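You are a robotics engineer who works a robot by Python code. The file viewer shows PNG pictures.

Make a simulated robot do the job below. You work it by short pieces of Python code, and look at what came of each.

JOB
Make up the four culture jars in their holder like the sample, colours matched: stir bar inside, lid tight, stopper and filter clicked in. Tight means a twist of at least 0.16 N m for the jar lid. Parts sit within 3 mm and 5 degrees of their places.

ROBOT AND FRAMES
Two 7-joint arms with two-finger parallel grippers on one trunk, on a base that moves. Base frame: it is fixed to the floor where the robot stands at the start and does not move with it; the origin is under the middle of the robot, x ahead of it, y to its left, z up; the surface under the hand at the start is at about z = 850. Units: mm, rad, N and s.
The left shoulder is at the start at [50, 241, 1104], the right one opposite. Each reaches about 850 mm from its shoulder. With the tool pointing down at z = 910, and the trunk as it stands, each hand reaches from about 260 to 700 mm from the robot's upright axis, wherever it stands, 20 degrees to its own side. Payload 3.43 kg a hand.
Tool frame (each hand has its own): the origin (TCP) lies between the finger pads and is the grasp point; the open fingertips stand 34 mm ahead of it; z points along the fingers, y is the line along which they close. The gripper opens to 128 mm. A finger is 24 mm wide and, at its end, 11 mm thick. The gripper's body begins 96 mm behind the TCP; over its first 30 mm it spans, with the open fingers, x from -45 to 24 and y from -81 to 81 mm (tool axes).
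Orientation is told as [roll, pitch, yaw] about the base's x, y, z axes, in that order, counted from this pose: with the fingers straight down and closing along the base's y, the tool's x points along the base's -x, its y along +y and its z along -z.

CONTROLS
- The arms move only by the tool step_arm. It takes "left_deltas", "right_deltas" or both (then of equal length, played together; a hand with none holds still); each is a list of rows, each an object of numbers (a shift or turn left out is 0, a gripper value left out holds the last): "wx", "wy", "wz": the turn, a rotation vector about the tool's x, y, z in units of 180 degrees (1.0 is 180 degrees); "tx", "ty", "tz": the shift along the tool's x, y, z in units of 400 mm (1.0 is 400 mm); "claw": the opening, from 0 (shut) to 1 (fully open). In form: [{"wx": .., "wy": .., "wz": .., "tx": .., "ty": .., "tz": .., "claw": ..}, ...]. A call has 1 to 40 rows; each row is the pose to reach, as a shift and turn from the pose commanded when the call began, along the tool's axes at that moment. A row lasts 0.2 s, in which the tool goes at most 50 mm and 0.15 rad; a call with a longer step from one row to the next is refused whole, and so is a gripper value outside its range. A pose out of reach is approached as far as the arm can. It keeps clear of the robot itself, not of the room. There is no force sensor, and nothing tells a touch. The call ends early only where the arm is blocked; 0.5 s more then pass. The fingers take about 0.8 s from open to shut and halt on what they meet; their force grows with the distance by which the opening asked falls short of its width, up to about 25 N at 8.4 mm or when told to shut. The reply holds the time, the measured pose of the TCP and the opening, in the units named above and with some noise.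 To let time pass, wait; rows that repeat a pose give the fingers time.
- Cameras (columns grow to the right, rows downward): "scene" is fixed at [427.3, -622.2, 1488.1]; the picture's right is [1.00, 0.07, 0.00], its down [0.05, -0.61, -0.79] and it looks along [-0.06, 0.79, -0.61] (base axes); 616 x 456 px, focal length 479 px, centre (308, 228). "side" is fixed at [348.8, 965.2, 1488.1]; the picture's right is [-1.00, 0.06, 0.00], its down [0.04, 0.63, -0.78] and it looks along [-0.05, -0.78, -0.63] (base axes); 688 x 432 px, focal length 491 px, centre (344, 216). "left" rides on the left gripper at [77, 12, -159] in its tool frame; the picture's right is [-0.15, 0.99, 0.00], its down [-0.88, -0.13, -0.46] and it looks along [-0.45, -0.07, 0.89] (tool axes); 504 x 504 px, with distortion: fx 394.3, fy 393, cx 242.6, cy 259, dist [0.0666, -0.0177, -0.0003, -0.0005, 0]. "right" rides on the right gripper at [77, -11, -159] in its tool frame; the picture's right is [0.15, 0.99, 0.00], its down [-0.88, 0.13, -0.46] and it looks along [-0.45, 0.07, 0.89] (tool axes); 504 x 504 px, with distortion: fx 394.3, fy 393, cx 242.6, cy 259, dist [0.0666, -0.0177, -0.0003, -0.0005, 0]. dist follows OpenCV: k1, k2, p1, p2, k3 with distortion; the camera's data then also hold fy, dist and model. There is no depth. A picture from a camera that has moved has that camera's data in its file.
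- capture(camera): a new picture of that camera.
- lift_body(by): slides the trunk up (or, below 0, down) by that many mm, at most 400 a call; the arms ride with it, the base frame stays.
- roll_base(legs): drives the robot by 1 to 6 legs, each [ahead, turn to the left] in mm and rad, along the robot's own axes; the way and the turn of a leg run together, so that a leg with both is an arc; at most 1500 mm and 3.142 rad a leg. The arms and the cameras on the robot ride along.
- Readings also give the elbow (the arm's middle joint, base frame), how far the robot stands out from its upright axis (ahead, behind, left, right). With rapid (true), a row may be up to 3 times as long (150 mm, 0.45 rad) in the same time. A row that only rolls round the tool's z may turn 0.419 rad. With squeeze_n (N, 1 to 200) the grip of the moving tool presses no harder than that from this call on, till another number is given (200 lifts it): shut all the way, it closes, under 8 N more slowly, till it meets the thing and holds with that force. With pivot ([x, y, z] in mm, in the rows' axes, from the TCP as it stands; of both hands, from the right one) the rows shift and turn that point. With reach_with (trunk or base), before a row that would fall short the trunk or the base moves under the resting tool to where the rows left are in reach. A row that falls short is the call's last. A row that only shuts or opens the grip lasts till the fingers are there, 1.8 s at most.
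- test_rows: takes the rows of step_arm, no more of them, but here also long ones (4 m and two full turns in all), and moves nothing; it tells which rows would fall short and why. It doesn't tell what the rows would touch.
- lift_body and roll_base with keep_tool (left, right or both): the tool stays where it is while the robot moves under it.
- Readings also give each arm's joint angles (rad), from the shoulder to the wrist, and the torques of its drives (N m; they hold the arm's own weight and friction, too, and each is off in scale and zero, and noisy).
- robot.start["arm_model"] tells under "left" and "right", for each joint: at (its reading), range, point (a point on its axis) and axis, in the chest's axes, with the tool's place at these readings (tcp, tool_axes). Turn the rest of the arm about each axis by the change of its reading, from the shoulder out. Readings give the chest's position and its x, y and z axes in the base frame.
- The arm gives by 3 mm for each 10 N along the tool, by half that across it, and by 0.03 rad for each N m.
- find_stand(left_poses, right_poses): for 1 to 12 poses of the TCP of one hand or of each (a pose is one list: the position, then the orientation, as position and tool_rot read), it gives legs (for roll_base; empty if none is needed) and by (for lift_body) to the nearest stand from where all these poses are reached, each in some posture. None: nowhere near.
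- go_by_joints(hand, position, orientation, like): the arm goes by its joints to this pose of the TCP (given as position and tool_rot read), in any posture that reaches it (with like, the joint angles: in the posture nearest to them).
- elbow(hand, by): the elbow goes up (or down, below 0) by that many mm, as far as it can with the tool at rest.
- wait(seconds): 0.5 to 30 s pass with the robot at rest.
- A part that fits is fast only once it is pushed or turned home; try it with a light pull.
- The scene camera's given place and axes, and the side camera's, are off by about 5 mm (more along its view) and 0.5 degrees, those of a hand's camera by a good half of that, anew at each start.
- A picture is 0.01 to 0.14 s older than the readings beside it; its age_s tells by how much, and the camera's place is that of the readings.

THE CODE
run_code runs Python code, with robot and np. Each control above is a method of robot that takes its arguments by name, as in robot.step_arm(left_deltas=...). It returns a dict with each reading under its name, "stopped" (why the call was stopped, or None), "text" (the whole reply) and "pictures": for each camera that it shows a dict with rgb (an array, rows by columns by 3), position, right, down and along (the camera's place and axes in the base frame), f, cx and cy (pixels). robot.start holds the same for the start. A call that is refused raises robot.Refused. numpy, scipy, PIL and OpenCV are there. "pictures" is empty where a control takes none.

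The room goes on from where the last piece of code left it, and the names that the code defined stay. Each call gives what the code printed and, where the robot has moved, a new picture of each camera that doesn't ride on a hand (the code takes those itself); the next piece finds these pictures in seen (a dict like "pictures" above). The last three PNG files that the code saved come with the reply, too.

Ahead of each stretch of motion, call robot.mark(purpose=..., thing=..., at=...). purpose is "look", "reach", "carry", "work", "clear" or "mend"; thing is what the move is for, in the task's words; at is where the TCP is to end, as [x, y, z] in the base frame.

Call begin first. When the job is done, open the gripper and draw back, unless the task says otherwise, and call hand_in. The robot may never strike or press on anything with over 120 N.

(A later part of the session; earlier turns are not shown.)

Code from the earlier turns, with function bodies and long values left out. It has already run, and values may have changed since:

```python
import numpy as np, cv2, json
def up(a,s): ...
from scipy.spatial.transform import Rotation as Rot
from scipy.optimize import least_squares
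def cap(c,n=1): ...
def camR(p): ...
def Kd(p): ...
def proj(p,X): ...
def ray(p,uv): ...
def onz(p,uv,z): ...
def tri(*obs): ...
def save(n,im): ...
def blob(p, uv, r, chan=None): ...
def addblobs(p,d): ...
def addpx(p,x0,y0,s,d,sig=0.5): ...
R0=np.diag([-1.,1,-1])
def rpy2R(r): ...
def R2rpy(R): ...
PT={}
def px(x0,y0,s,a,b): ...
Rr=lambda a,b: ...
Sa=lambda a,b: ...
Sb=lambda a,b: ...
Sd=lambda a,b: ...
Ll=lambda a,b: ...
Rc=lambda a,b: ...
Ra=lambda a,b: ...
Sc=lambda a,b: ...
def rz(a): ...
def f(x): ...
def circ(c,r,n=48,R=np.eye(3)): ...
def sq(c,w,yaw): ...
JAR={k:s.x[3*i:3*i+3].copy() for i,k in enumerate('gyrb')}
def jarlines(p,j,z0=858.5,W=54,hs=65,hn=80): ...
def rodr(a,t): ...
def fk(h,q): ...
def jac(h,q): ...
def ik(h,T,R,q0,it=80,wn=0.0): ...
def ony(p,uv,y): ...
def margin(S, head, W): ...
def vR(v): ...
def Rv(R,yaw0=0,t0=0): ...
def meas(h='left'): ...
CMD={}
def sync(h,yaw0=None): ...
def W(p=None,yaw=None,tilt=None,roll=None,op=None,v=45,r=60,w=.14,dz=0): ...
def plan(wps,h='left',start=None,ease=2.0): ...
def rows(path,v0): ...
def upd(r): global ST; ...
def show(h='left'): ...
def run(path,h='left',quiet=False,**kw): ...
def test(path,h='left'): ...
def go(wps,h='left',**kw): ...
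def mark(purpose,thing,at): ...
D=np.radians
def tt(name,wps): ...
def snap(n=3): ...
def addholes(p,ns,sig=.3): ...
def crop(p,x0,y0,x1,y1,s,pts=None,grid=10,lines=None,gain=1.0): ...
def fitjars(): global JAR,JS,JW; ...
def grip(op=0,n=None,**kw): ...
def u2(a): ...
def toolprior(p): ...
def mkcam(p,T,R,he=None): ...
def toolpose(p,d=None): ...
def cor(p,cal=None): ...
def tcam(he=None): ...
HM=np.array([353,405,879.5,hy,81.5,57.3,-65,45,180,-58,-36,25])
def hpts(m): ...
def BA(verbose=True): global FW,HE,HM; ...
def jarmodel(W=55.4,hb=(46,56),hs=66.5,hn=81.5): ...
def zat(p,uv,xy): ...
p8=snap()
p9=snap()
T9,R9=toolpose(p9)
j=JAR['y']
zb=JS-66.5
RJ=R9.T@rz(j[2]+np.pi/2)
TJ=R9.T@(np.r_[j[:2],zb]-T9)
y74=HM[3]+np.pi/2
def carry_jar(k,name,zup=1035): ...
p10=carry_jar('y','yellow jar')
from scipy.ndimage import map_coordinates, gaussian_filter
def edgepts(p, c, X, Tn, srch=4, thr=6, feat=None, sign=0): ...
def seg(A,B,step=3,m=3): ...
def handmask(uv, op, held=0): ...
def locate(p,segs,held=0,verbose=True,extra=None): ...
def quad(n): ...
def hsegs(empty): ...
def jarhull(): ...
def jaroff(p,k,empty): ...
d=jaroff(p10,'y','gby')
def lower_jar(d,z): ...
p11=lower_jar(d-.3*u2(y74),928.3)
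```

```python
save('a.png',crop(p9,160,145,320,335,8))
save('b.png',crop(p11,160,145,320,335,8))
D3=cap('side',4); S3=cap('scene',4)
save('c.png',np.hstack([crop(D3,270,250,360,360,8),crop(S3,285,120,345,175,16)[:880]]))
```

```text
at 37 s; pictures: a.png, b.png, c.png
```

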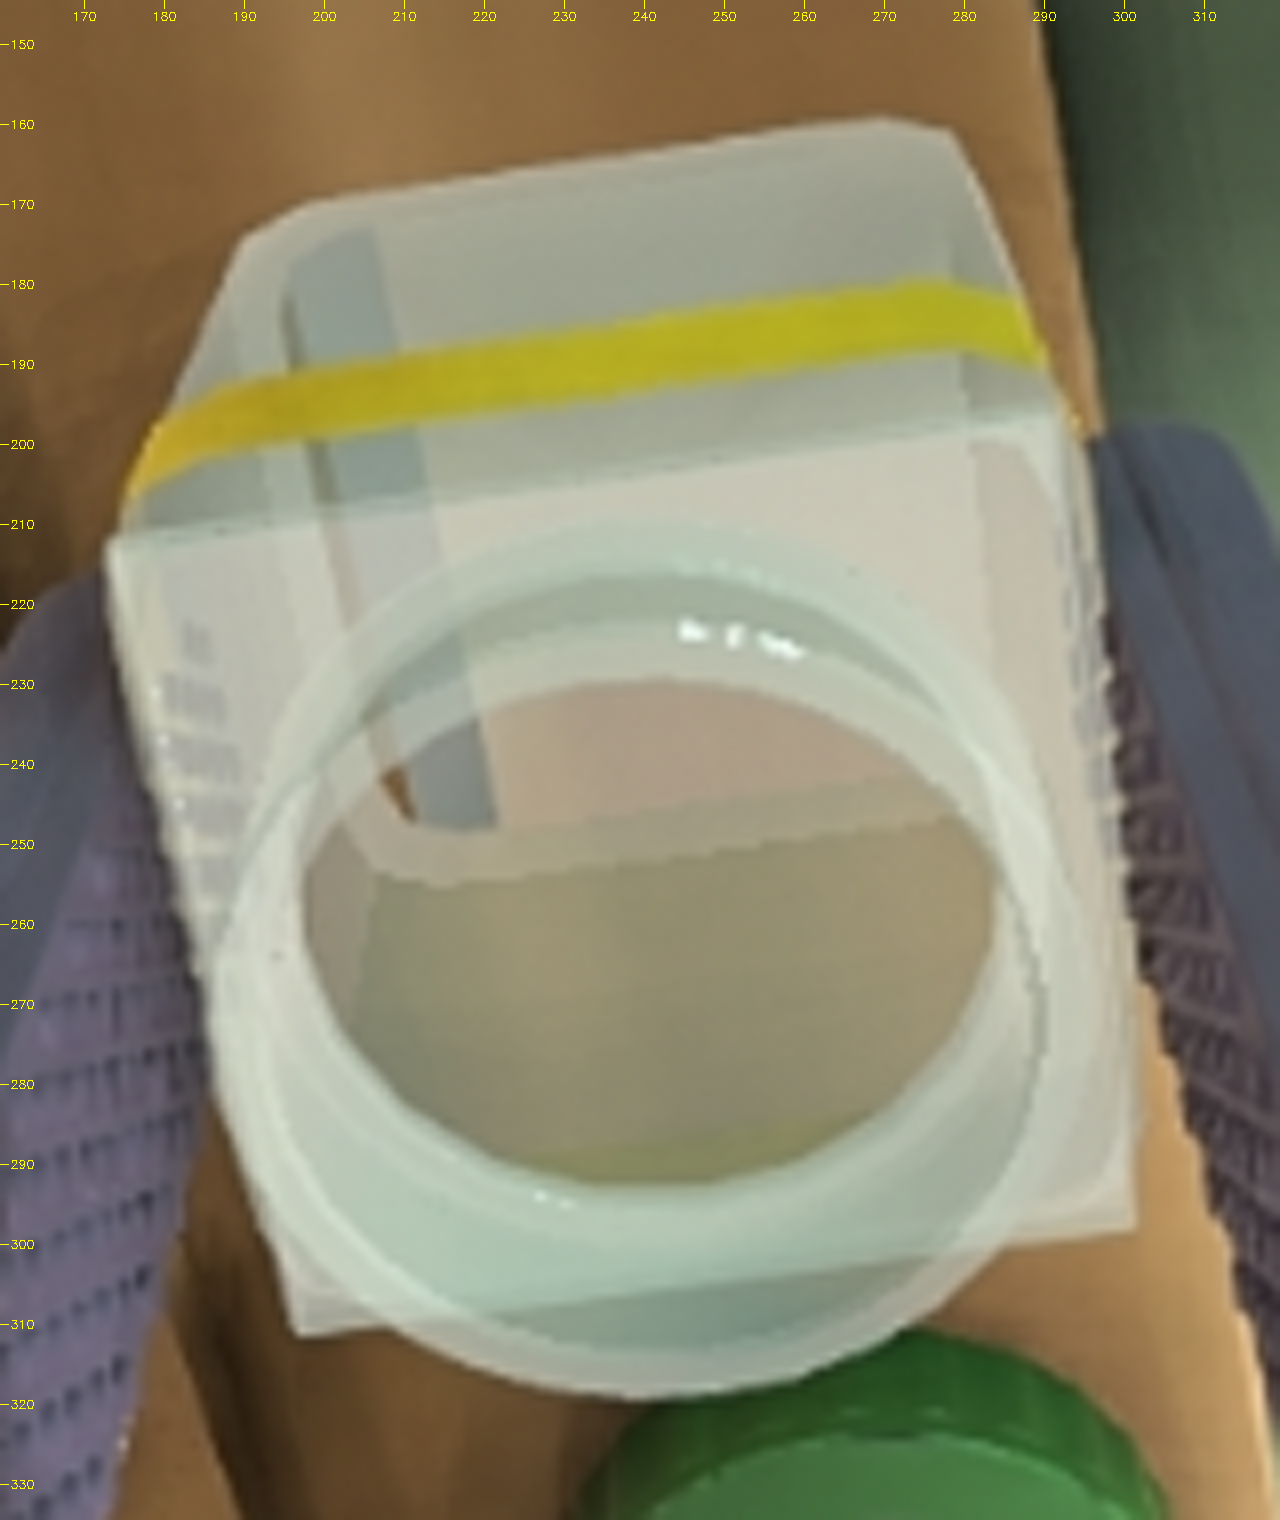

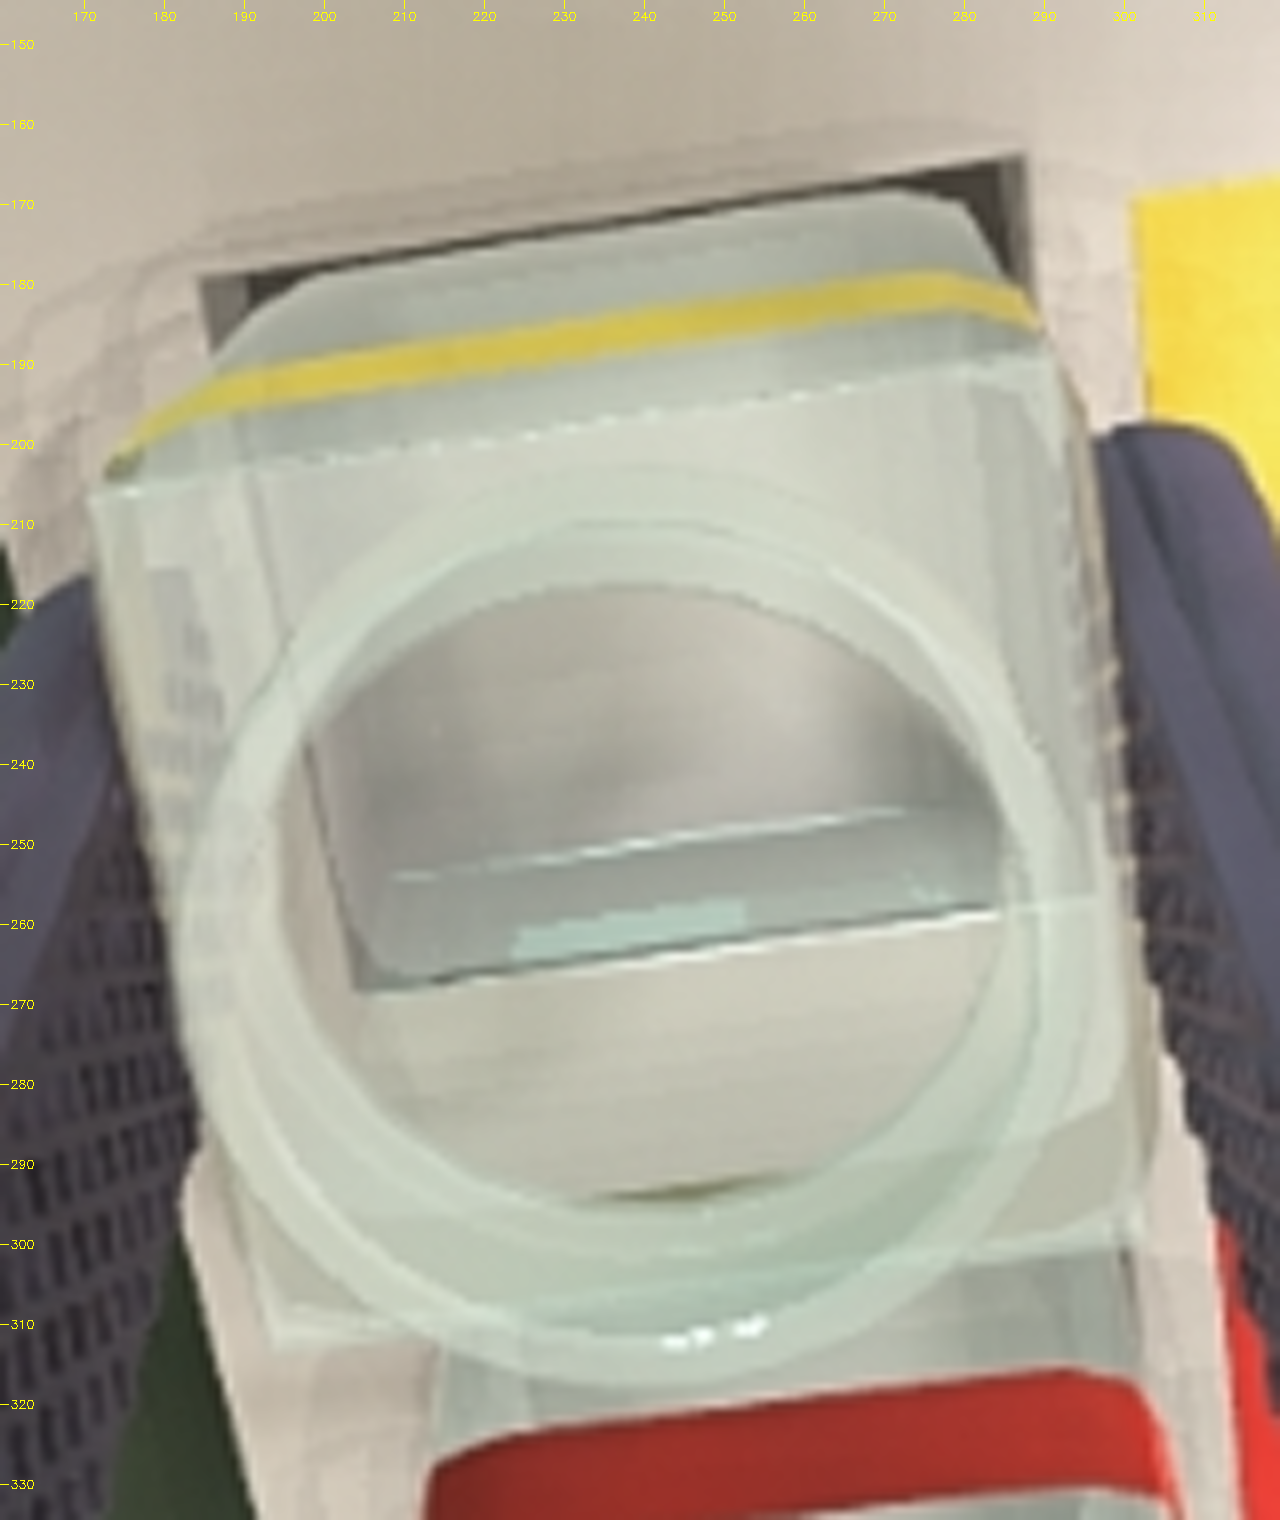

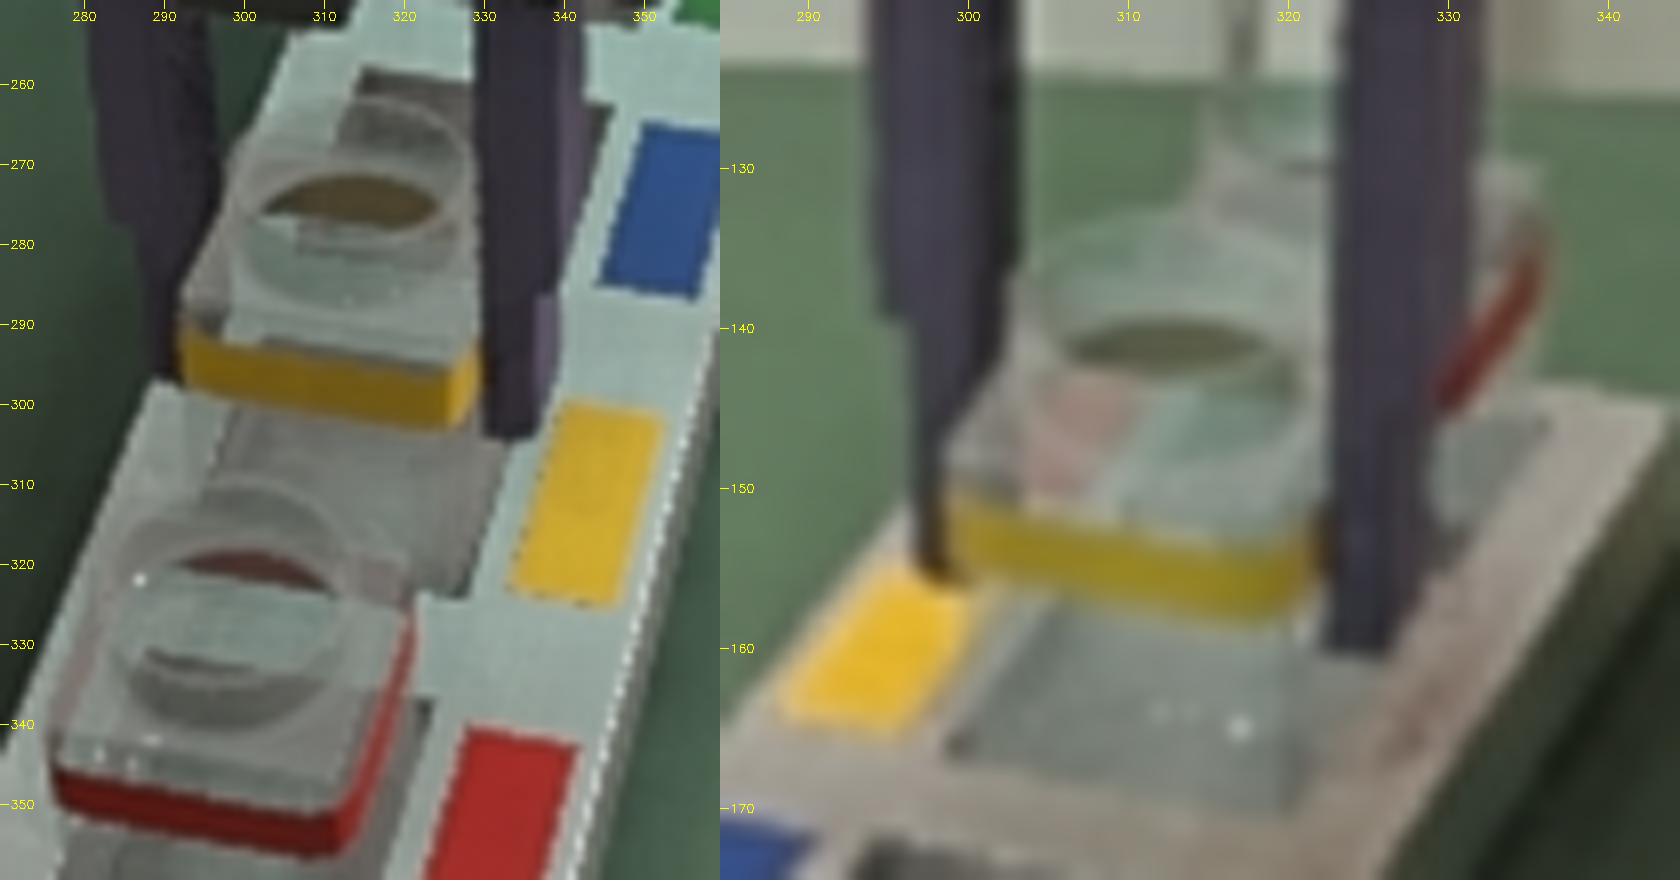

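```python
A9=lambda a,b:px(160,145,8,a,b)
c9=cor(p9); j=JAR['y']; L=lambda X:(np.array(X)-[j[0],j[1],0])@rz(j[2]+np.pi/2)
for z in (856,858):
    print(z,'near',L(onz(c9,[A9(320,200),A9(860,118)],z)),'far',L(onz(c9,[A9(440,886),A9(940,818)],z)),'chamfer',L(onz(c9,[A9(243,238),A9(953,132)],z)))
print('shoulder',L(onz(c9,[A9(103,540),A9(1062,408),A9(296,1336),A9(1136,1227)],JS)))
for z in (938,940,942): print('neck',z,L(onz(c9,[A9(660,678),A9(660,1350),A9(265,990),A9(1045,1010),A9(650,1397)],z)))
for z in (902,904,906): print('band',z,L(onz(c9,[A9(260,378),A9(900,280),A9(530,1160),A9(870,1110)],z)))
print('board',np.mean([PT['C0'][2],PT['C1'][2]]),'lid top',PT['gB'][2],JS)
m=locate(p11,hsegs('gb')+[('y0','y1')],jarhull()); print(toolpose(p11)[0])
for p in (p9,p10,p11): print(toolpose(p)[0]-p['cmd'][:3],Rot.from_matrix(toolpose(p)[1]@vR(p['cmd']).T).as_rotvec(degrees=True))
```

```text
856 near [[-26.33 -19.56 856.  ]
 [-26.33  20.07 856.  ]] far [[ 30.06 -21.12 856.  ]
 [ 30.14  19.71 856.  ]] chamfer [[-24.42 -25.69 856.  ]
 [-24.31  26.59 856.  ]]
858 near [[-26.8  -19.29 858.  ]
 [-26.79  20.   858.  ]] far [[ 29.1  -20.82 858.  ]
 [ 29.18  19.64 858.  ]] chamfer [[-24.91 -25.36 858.  ]
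 [-24.79  26.46 858.  ]]
shoulder [[-25.99 -25.26 924.26]
 [-25.58  26.55 924.26]
 [ 26.41 -25.44 924.26]
 [ 26.38  26.23 924.26]]
neck 938 [[-19.2    3.99 938.  ]
 [ 21.43  -2.16 938.  ]
 [ -4.63 -19.4  938.  ]
 [  2.89  21.4  938.  ]
 [ 24.53  -3.2  938.  ]]
neck 940 [[-20.02   4.1  940.  ]
 [ 20.05  -1.96 940.  ]
 [ -5.65 -18.97 940.  ]
 [  1.76  21.28 940.  ]
 [ 23.11  -2.99 940.  ]]
neck 942 [[-20.85   4.22 942.  ]
 [ 18.68  -1.76 942.  ]
 [ -6.68 -18.54 942.  ]
 [  0.64  21.16 942.  ]
 [ 21.69  -2.78 942.  ]]
band 902 [[-27.16 -18.84 902.  ]
 [-27.34  19.74 902.  ]
 [ 29.42 -12.12 902.  ]
 [ 29.03  11.19 902.  ]]
band 904 [[-27.73 -18.5  904.  ]
 [-27.91  19.67 904.  ]
 [ 28.23 -11.85 904.  ]
 [ 27.84  11.21 904.  ]]
band 906 [[-28.31 -18.16 906.  ]
 [-28.49  19.59 906.  ]
 [ 27.04 -11.58 906.  ]
 [ 26.65  11.22 906.  ]]
board 855.4635401004609 lid top 872.4281170329036 924.2553642006976
locate n 140 med res px 0.21081116223776855 d [-0.15  0.77  1.02  0.2   1.34  0.24]
[363.61 442.16 936.81]
[-0.42 -0.34 -0.17] [-0.03  0.22 -0.  ]
[-0.54  0.72  0.75] [-0.07  0.03  0.11]
[-0.9  -3.21  8.51] [0.1  0.03 0.09]
at 37 s; pictures: none, as the robot has not moved
```

```python
# jar model, origin at the centre of its foot (taken at z=858 on the board); x along the tool's yaw
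ZB=858.
def jarfeat():
    F=[]
    def ln(x,z,y=17): 
        ys=np.linspace(-y,y,10); F.append((np.c_[np.full(10,x),ys,np.full(10,z)],np.tile([0,1.,0],(10,1))))
    ln(-27.1,0); ln(-28.1,46); ln(-28.1,57.3); ln(-26.1,66.3); ln(26.1,66.3)
    a=np.radians(np.r_[np.linspace(140,220,10)]); F.append((np.c_[20.3*np.cos(a),20.3*np.sin(a),a*0+82],np.c_[-np.sin(a),np.cos(a),a*0]))
    a=np.radians(np.r_[np.linspace(-40,40,10)]); F.append((np.c_[23.3*np.cos(a),23.3*np.sin(a),a*0+82],np.c_[-np.sin(a),np.cos(a),a*0]))
    return F
print('band top',[L(zat(c9,A9(*q),np.r_[j[:2]]+(rz(j[2]+np.pi/2)@[-27.8,y,0])[:2])) for q,y in[((260,447),-18),((900,352),19)]])
tc=tcam()
def fitjar_manual(obs,x0):
    def pose(x): return np.array([x[0],0,x[1]]),Rot.from_rotvec([0,x[2],0]).as_matrix()@R0
    def f(x):
        T_,R_=pose(x); res=[]
        for kind,X,uv in obs:
            a=proj(tc,T_+R_@np.array(X,float))[0]
            if kind=='pt': res+=list(a-uv)
            else:
                b=proj(tc,T_+R_@(np.array(X,float)+[0,1,0]))[0]; t=(b-a)/np.linalg.norm(b-a); res.append((a-uv)@[t[1],-t[0]])
        return res
    s=least_squares(f,x0); print(s.x[:2],np.degrees(s.x[2]),s.fun); return pose(s.x)
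def ob(q): return [('pt',(-26.1,-26,66.3),A9(*q[0])),('pt',(26.1,-26,66.3),A9(*q[1])),('pt',(26.1,26,66.3),A9(*q[2])),('ln',(-27.1,-19,0),A9(*q[3])),('ln',(-27.1,19,0),A9(*q[4])),('ln',(-28.1,-18,46),A9(*q[5])),('ln',(-28.1,19,46),A9(*q[6])),('ln',(-20.3,0,82),A9(*q[7])),('ln',(23.3,0,82),A9(*q[8]))]
a=fitjar_manual(ob([(103,540),(296,1336),(1136,1227),(320,200),(860,118),(260,378),(900,280),(620,681),(690,1395)]),[-1.4,69.5,0])
TJ,RJ=fitjar_manual(ob([(88,493),(270,1350),(1143,1240),(320,277),(880,188),(250,372),(900,272),(590,584),(680,1386)]),[-3,60,0.1])
T,R=toolpose(p11); H=lambda X:(np.array(X)-PT['Py'])@rz(y74)
for n,X in [('near foot',[-28,0,0]),('far foot',[28,0,0]),('top',[0,0,82]),('left',[0,28,0]),('right',[0,-28,0])]: print(n,H(T+R@(TJ+RJ@X)))
print(Rot.from_matrix(rz(-y74)@R@RJ).as_rotvec(degrees=True))
save('a.png',crop(p11,160,145,320,335,8,lines=[proj(tc,TJ+X@RJ.T) for X,_ in jarfeat()]+[proj(tc,TJ+sq([0,0,0],56,0)@RJ.T)]))
```

```text
band top [array([-27.37, -17.24, 916.24]), array([-27.76,  18.68, 917.31])]
[-1.91 69.81] -0.048674011699773534 [-0.38  0.26 -0.13 -0.41  0.35 -0.18 -0.11 -0.15  0.23 -0.22 -0.05 -0.05]
[-6.92 65.53] -7.385068846860624 [-0.41 -0.6   0.    0.01  0.89 -0.18  0.06 -0.58  0.42 -0.09 -1.08  0.56]
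near foot [-26.25  -0.73  -9.75]
far foot [29.28 -0.65 -2.46]
top [-9.15 -0.87 75.2 ]
left [ 1.47 27.31 -6.05]
right [  1.56 -28.69  -6.16]
[ 0.12 -7.47  0.09]
at 37 s; pictures: a.png
```

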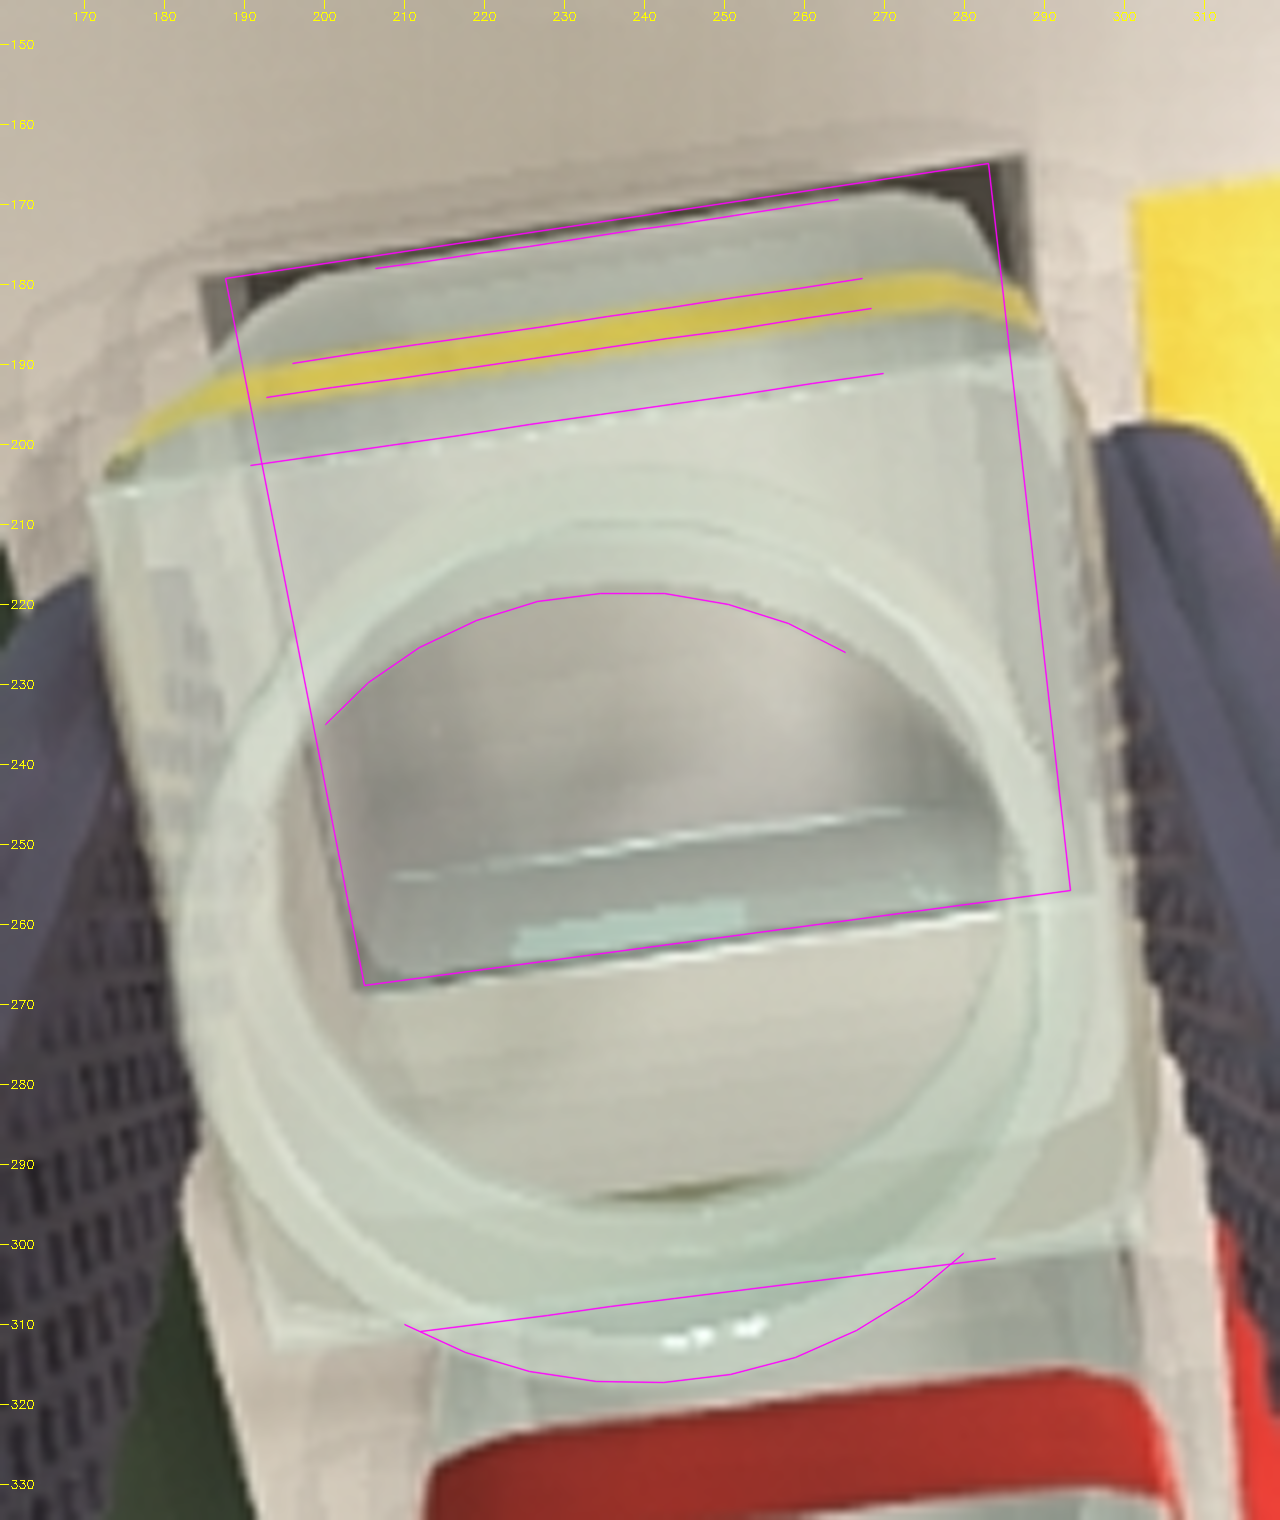

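```python
th=D(7.3); Rn=vR([0,0,0,y74,th,0]); Tn=PT['Py']+[0,0,-7]-Rn@TJ-[-0.5,0.5,0.5]; print(Tn,CMD['left'])
mark('mend','yellow jar',Tn)
run(plan([W(Tn,tilt=th,v=4,w=.035)],ease=1))
p12=snap(); m=locate(p12,hsegs('gb')+[('y0','y1')],jarhull()); T,R=toolpose(p12); print(T-CMD['left'][:3])
for n,X in [('near foot',[-28,0,0]),('far foot',[28,0,0]),('top',[0,0,82])]: print(n,H(T+R@(TJ+RJ@X)))
save('a.png',crop(p12,160,145,320,335,8,lines=[proj(tc,TJ+X@RJ.T) for X,_ in jarfeat()]))
```

```text
[365.21 448.59 935.77] [364.51 445.37 928.3    1.29   0.    -0.     0.  ]
t 38.6 pos [364.8 449.1 939.7] err [-0.41  0.51  3.93] roterr [0.0071, -0.002, 0.0009] open 55.4 stopped None
  q [1.534, 1.494, -1.641, 1.241, -1.435, 1.531, -2.114] tau [5.23, 0.12, 5.36, 0.77, 0.15, -0.2, -0.04] elbow [91.1, 379.2, 1204.6] chest [-0.4, -169.7, 1204.6]
locate n 146 med res px 0.1641953239387882 d [0.77 0.61 0.81 0.38 0.83 0.17]
[0.3  0.49 4.61]
near foot [-27.32  -0.7   -3.14]
far foot [28.67 -0.64 -2.66]
top [-0.03 -0.8  79.1 ]
at 39 s; pictures: scene, side, a.png
```

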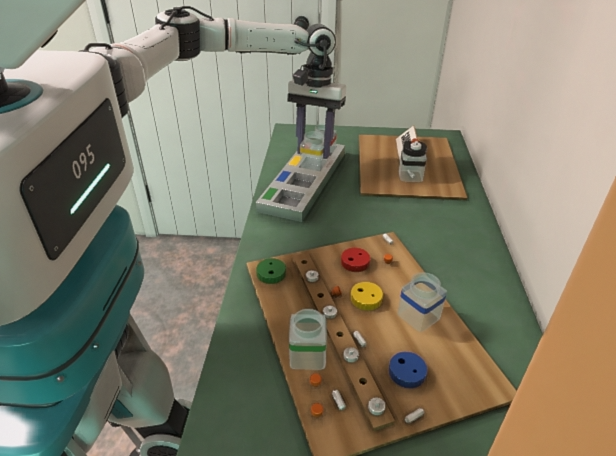

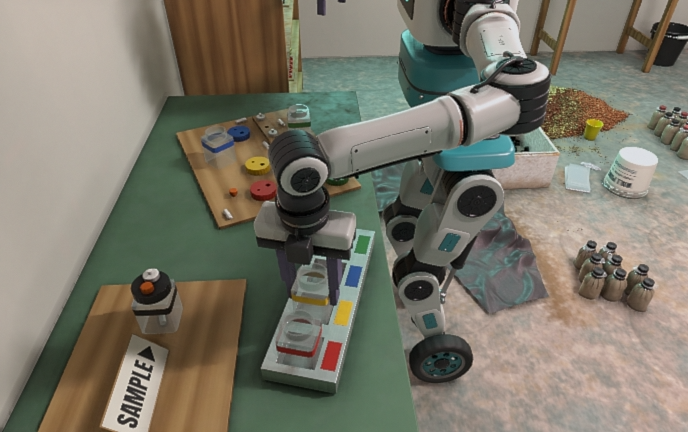

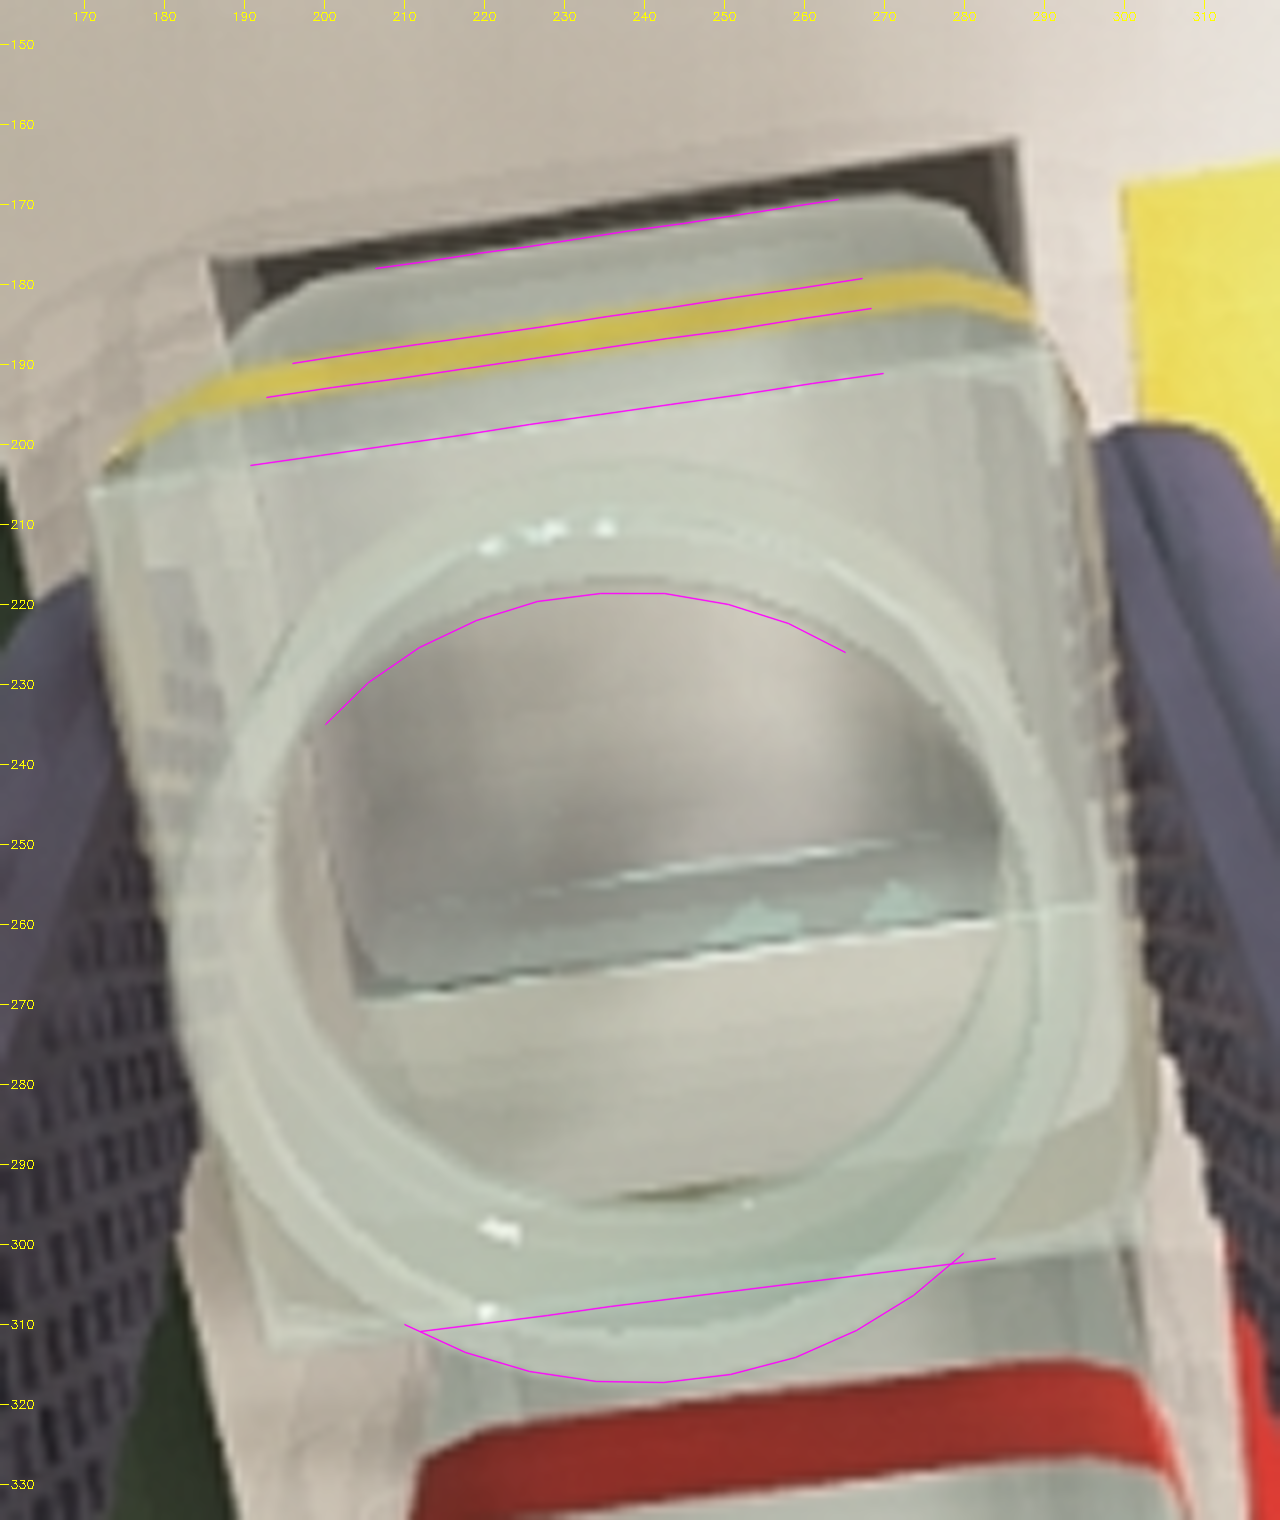

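```python
c12=cor(p12); e=H(onz(c12,[A9(320,277),A9(880,188),A9(238,330),A9(965,207)],PT['Py'][2])); print(e)
dx=-(e[:2,0].mean()+27.7); dy=-(e[2,1]+e[3,1])/2; print(dx,dy)
v=CMD['left'].copy(); xy=v[:2]+(rz(y74)@[dx-.2,0.6,0])[:2]
run(plan([W([*v[:2],942],v=4,r=1),W([*xy,942],v=1.5,r=.5),W([*xy,932],v=4)],ease=1))
p13=snap(); m=locate(p13,hsegs('gb')+[('y0','y1')],jarhull()); T,R=toolpose(p13); print(T-CMD['left'][:3])
for n,X in [('near foot',[-28,0,0]),('far foot',[28,0,0]),('top',[0,0,82])]: print(n,H(T+R@(TJ+RJ@X)))
save('a.png',crop(p13,160,145,320,335,6,lines=[proj(tc,TJ+X@RJ.T) for X,_ in jarfeat()]))
```

```text
[[-26.78 -21.36   0.  ]
 [-27.19  19.29   0.  ]
 [-23.89 -27.95   0.  ]
 [-24.98  25.11   0.  ]]
-0.7156741807777003 1.421902894977615
t 40.1 pos [363.8 448.9 932.1] err [-0.59  1.03  0.1 ] roterr [0.0008, -0.0023, -0.0009] open 55.4 stopped None
  q [1.517, 1.496, -1.644, 1.246, -1.426, 1.513, -2.114] tau [6.9, 0.75, 7.12, -0.16, 0.09, 0.08, -0.04] elbow [89.6, 380.0, 1203.5] chest [-0.6, -168.2, 1206.5]
locate n 146 med res px 0.18089632155090396 d [ 0.63 -0.29  0.78 -0.14  0.94 -0.25]
[ 0.31 -0.11  1.25]
near foot [-29.12  -0.3  -10.13]
far foot [26.88 -0.26 -9.91]
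top [-1.44 -0.36 71.98]
at 40 s; pictures: scene, side, a.png
```

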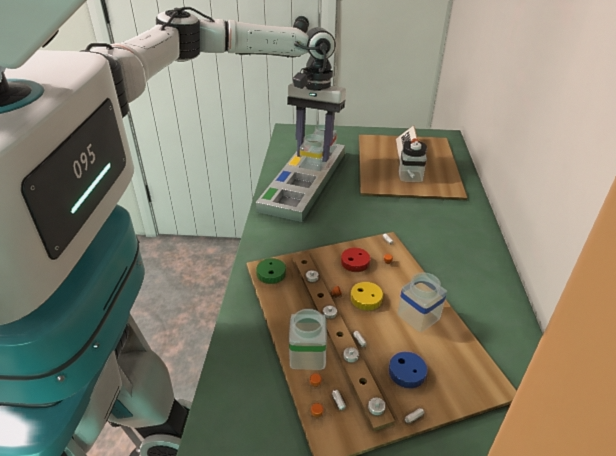

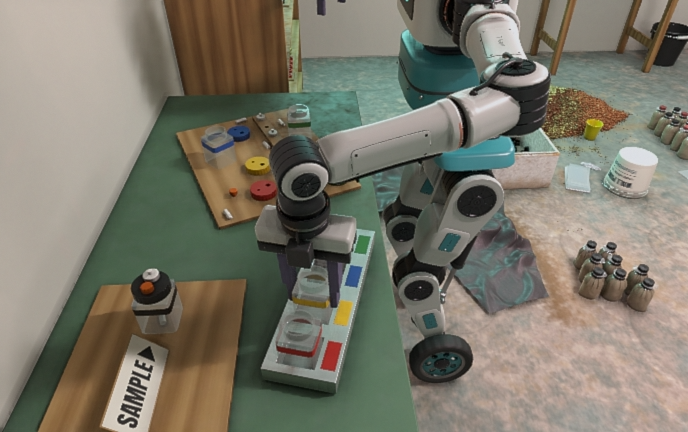

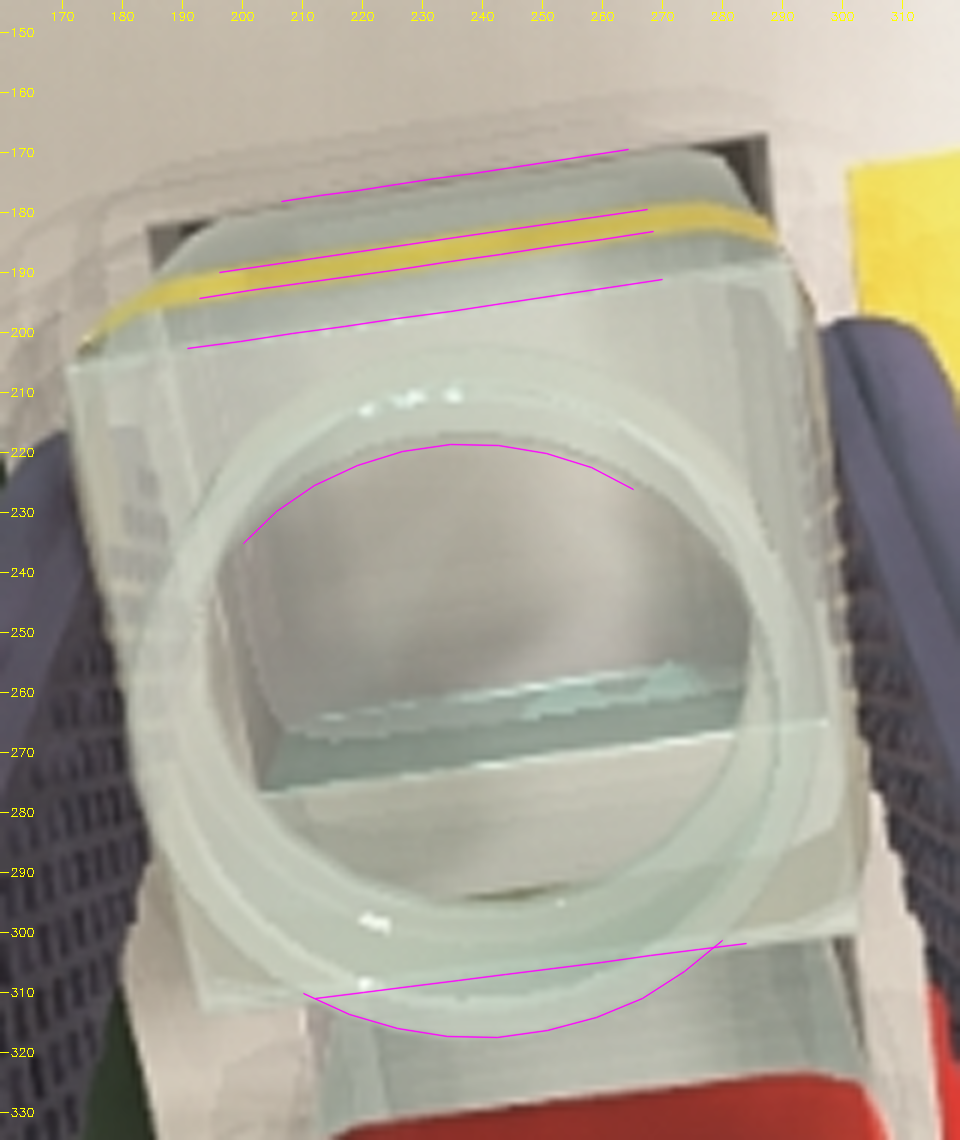

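```python
v=CMD['left'].copy(); mark('carry','yellow jar',[*v[:2],923.5])
run(plan([W([*(v[:2]+.4*u2(y74)),923.5],v=6)],ease=1))
mark('clear','yellow jar',[*v[:2],1000])
grip(80)
j=JAR['b']; mark('reach','blue jar',[*j[:2],928])
go([W([v[0],v[1],1015],r=40,v=40),W([*j[:2],1015],yaw=j[2],tilt=0,r=40),W([*j[:2],928],v=30)])
p14=snap()
save('a.png',crop(p14,100,50,400,350,3.5,lines=jarlines(cor(p14),j,z0=JS-66.5,hs=66.5,hn=81.5)))
```

```text
t 41.0 pos [364.3 448.4 924.1] err [-0.19  0.14  0.6 ] roterr [0.0018, -0.0026, 0.0021] open 55.4 stopped None
  q [1.499, 1.492, -1.651, 1.236, -1.417, 1.491, -2.122] tau [6.42, 1.16, 6.92, 0.36, 0.17, 0.01, -0.11] elbow [90.2, 379.4, 1199.5] chest [-0.7, -168.3, 1206.5]
t 41.7 pos [363.7 449.5 922.9] err [-0.79  1.24 -0.6 ] roterr [0.0018, -0.0026, 0.0021] open 80.3 stopped None
  q [1.497, 1.492, -1.653, 1.236, -1.417, 1.487, -2.124] tau [6.7, 0.71, 6.99, 0.36, 0.06, 0.14, -0.07] elbow [90.2, 379.4, 1199.5] chest [-0.7, -168.4, 1206.5]
19 every row is in reach
t 46.0 pos [579.7 -32.2 928.9] err [ 0.65 -0.51  0.9 ] roterr [-0.0021, 0.0008, 0.002] open 80.3 stopped None
  q [1.525, 0.335, -1.623, 1.086, -1.576, 1.494, -1.642] tau [16.05, -0.1, 6.61, 0.24, -0.1, -0.04, -0.03] elbow [346.9, 154.9, 1186.1] chest [-0.5, -168.7, 1203.8]
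at 46 s; pictures: scene, side, a.png
```

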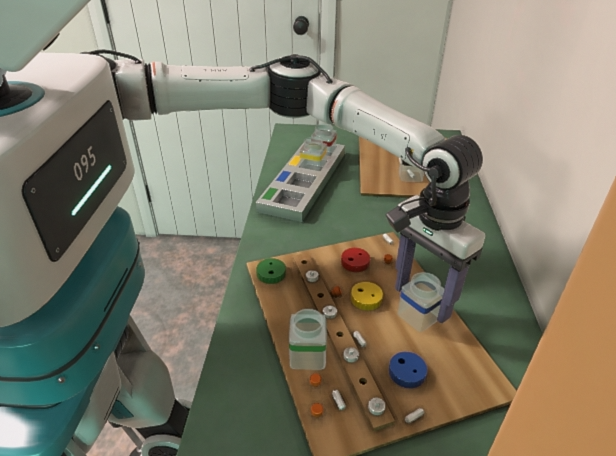

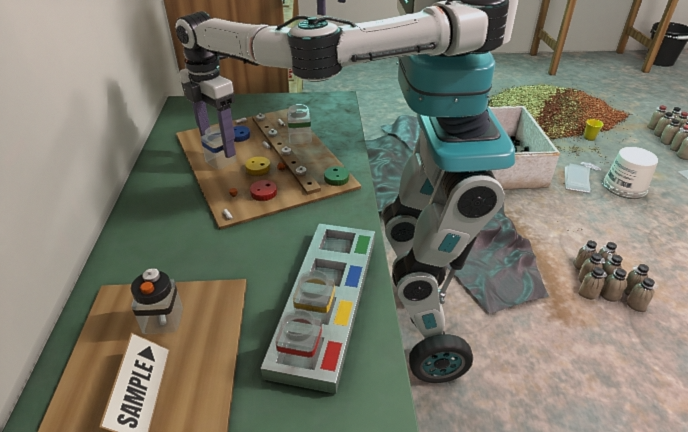

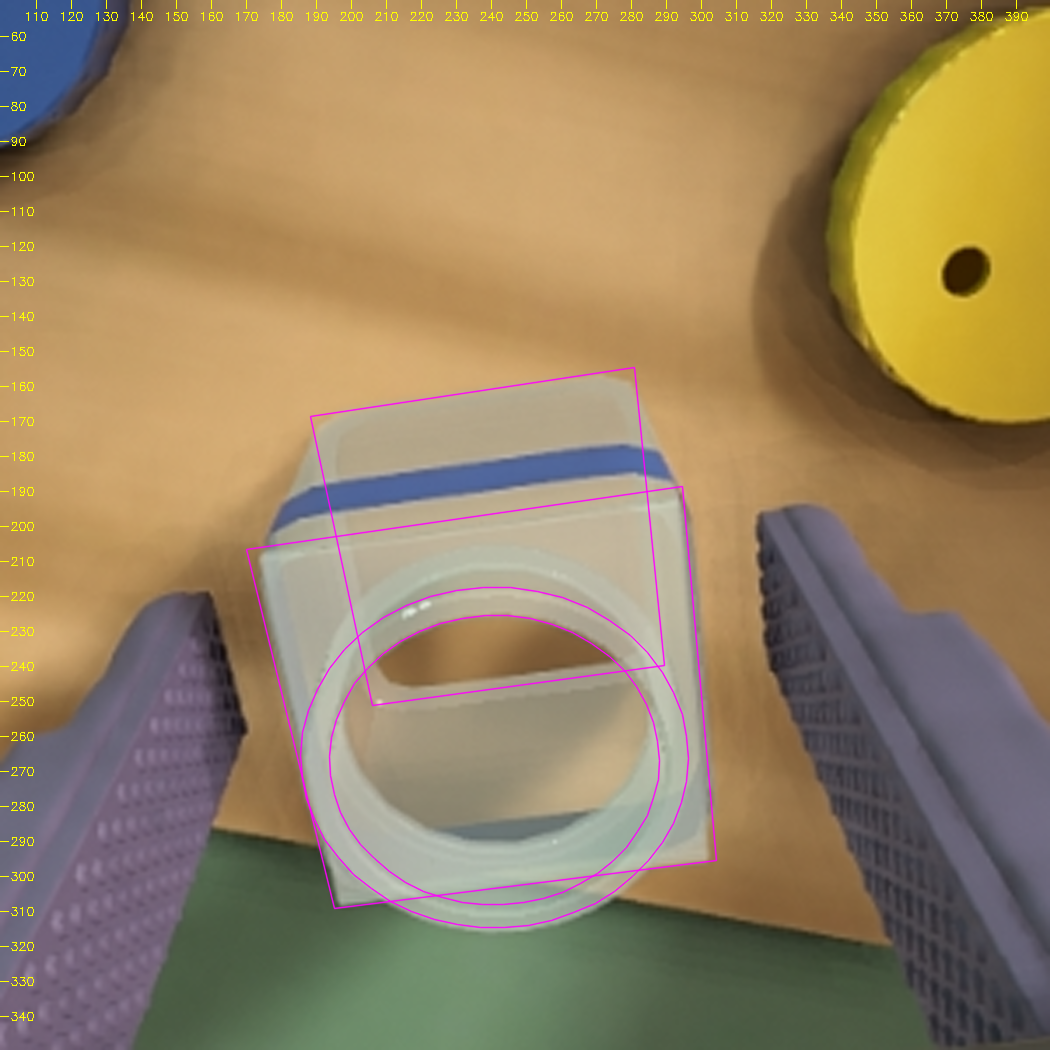

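```python
addholes(p14,['yS','yB']); BA(False); fitjars()
def fitjar(p,x0,tilt0):
    tc=tcam(); X,Tn=[np.vstack(a) for a in zip(*jarfeat())]; x=np.array([x0[0],0,x0[2],tilt0,0])
    pose=lambda x:(x[:3],Rot.from_rotvec([0,x[3],x[4]]).as_matrix()@R0)
    for s_ in(3.5,2):
        T_,R_=pose(x); i,n,m=edgepts(p,tc,T_+X@R_.T,Tn@R_.T,s_,thr=3)
        def f(x):
            T_,R_=pose(x); return np.r_[((proj(tc,T_+X[i]@R_.T)-m)*n).sum(1)/.7,x[1]/.1,(x[2]-x0[2])/.7,(x[3]-tilt0)/.003,x[4]/.005]
        s=least_squares(f,x,loss='cauchy'); x=s.x
    print('jar in hand',x[:3],np.degrees(x[3:]),len(i),np.median(abs(s.fun))*.7); return pose(x)
print(fitjar(p9,[-1.4,0,69.6],0)[0])
def pick_jar(k,yaw):
    global TJ,RJ
    grip(0,22); p=snap(); T,R=toolpose(p); j=JAR[k]
    TJ0=R.T@(np.r_[j[:2],857.6]-T); t0=Rot.from_matrix(R.T@rz(yaw)@R0).as_rotvec()[1]; print(TJ0,np.degrees(t0))
    TJ,RJ=fitjar(p,TJ0,t0); return p
def carry_jar(k,name,empty,zup=1025):
    v=CMD['left'].copy(); R=vR([0,0,0,y74,0,0]); xy=PT['P'+k][:2]-(R@TJ)[:2]-.6*u2(y74)+[.4,-.4]
    mark('carry',name,[*xy,v[2]+1])
    go([W([*v[:2],zup],r=45,v=40),W([*xy,zup-10],yaw=y74,r=40),W([*xy,v[2]+24],v=20)])
    p=snap(); return p,jaroff(p,k,empty)-.6*u2(y74)
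p15=pick_jar('b',JAR['b'][2])
p16,d=carry_jar('b','blue jar','gb'); print(d)
```

```text
yS [-0.7  1.4]; yB [-1.2  1.4]; 
rms 0.40002707807667465 HE [ 0.97 -1.99 -0.2 ] [0.11 0.07 0.13] FW 11.525374500587928 HM [353.16 408.19 877.31  -0.28  82.23  57.94 -63.14  47.61 165.29 -58.   -35.86  25.07] -15.833202584512298
[ 393.81 -128.5     0.06  347.65  -41.62    0.33  651.77 -135.97   -0.23  579.26  -31.61    0.75   52.78  924.19] 0.7994387646672863
jar in hand [-1.78  0.02 69.55] [0.04 0.08] 70 0.2780557837855931
[-1.78  0.02 69.55]
t 47.1 pos [578.9 -30.5 929.4] err [-0.15  1.19  1.4 ] roterr [-0.0007, -0.0007, 0.002] open 55.1 stopped None
  q [1.525, 0.335, -1.623, 1.087, -1.576, 1.494, -1.641] tau [16.5, 0.16, 6.43, 0.81, -0.01, 0.03, -0.03] elbow [346.6, 158.1, 1188.7] chest [-0.5, -168.7, 1203.8]
[ 0.1  -0.94 71.88] 0.013656483476058521
jar in hand [-0.41 -0.   70.76] [0.02 0.45] 66 0.2950427406386632
17 every row is in reach
t 50.8 pos [342.  367.2 951.2] err [-0.06 -0.06 -0.8 ] roterr [0.004, 0.003, 0.0049] open 55.1 stopped None
  q [1.522, 1.648, -1.573, 1.773, -1.58, 1.525, -1.723] tau [5.51, 0.91, 7.73, 0.72, -0.04, -0.03, -0.07] elbow [41.4, 386.7, 1201.1] chest [-0.4, -168.6, 1203.7]
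locate n 142 med res px 0.16917875724505246 d [ 0.18  0.1   1.04 -0.31  0.81 -1.03]
jar [341.5  367.93 887.18] off [0.44 0.7 ] rot [ 0.37 -0.07 -0.23] tool-cmd [-0.29  0.06  0.93]
[0.27 0.13]
at 51 s; pictures: scene, side, a.png
```

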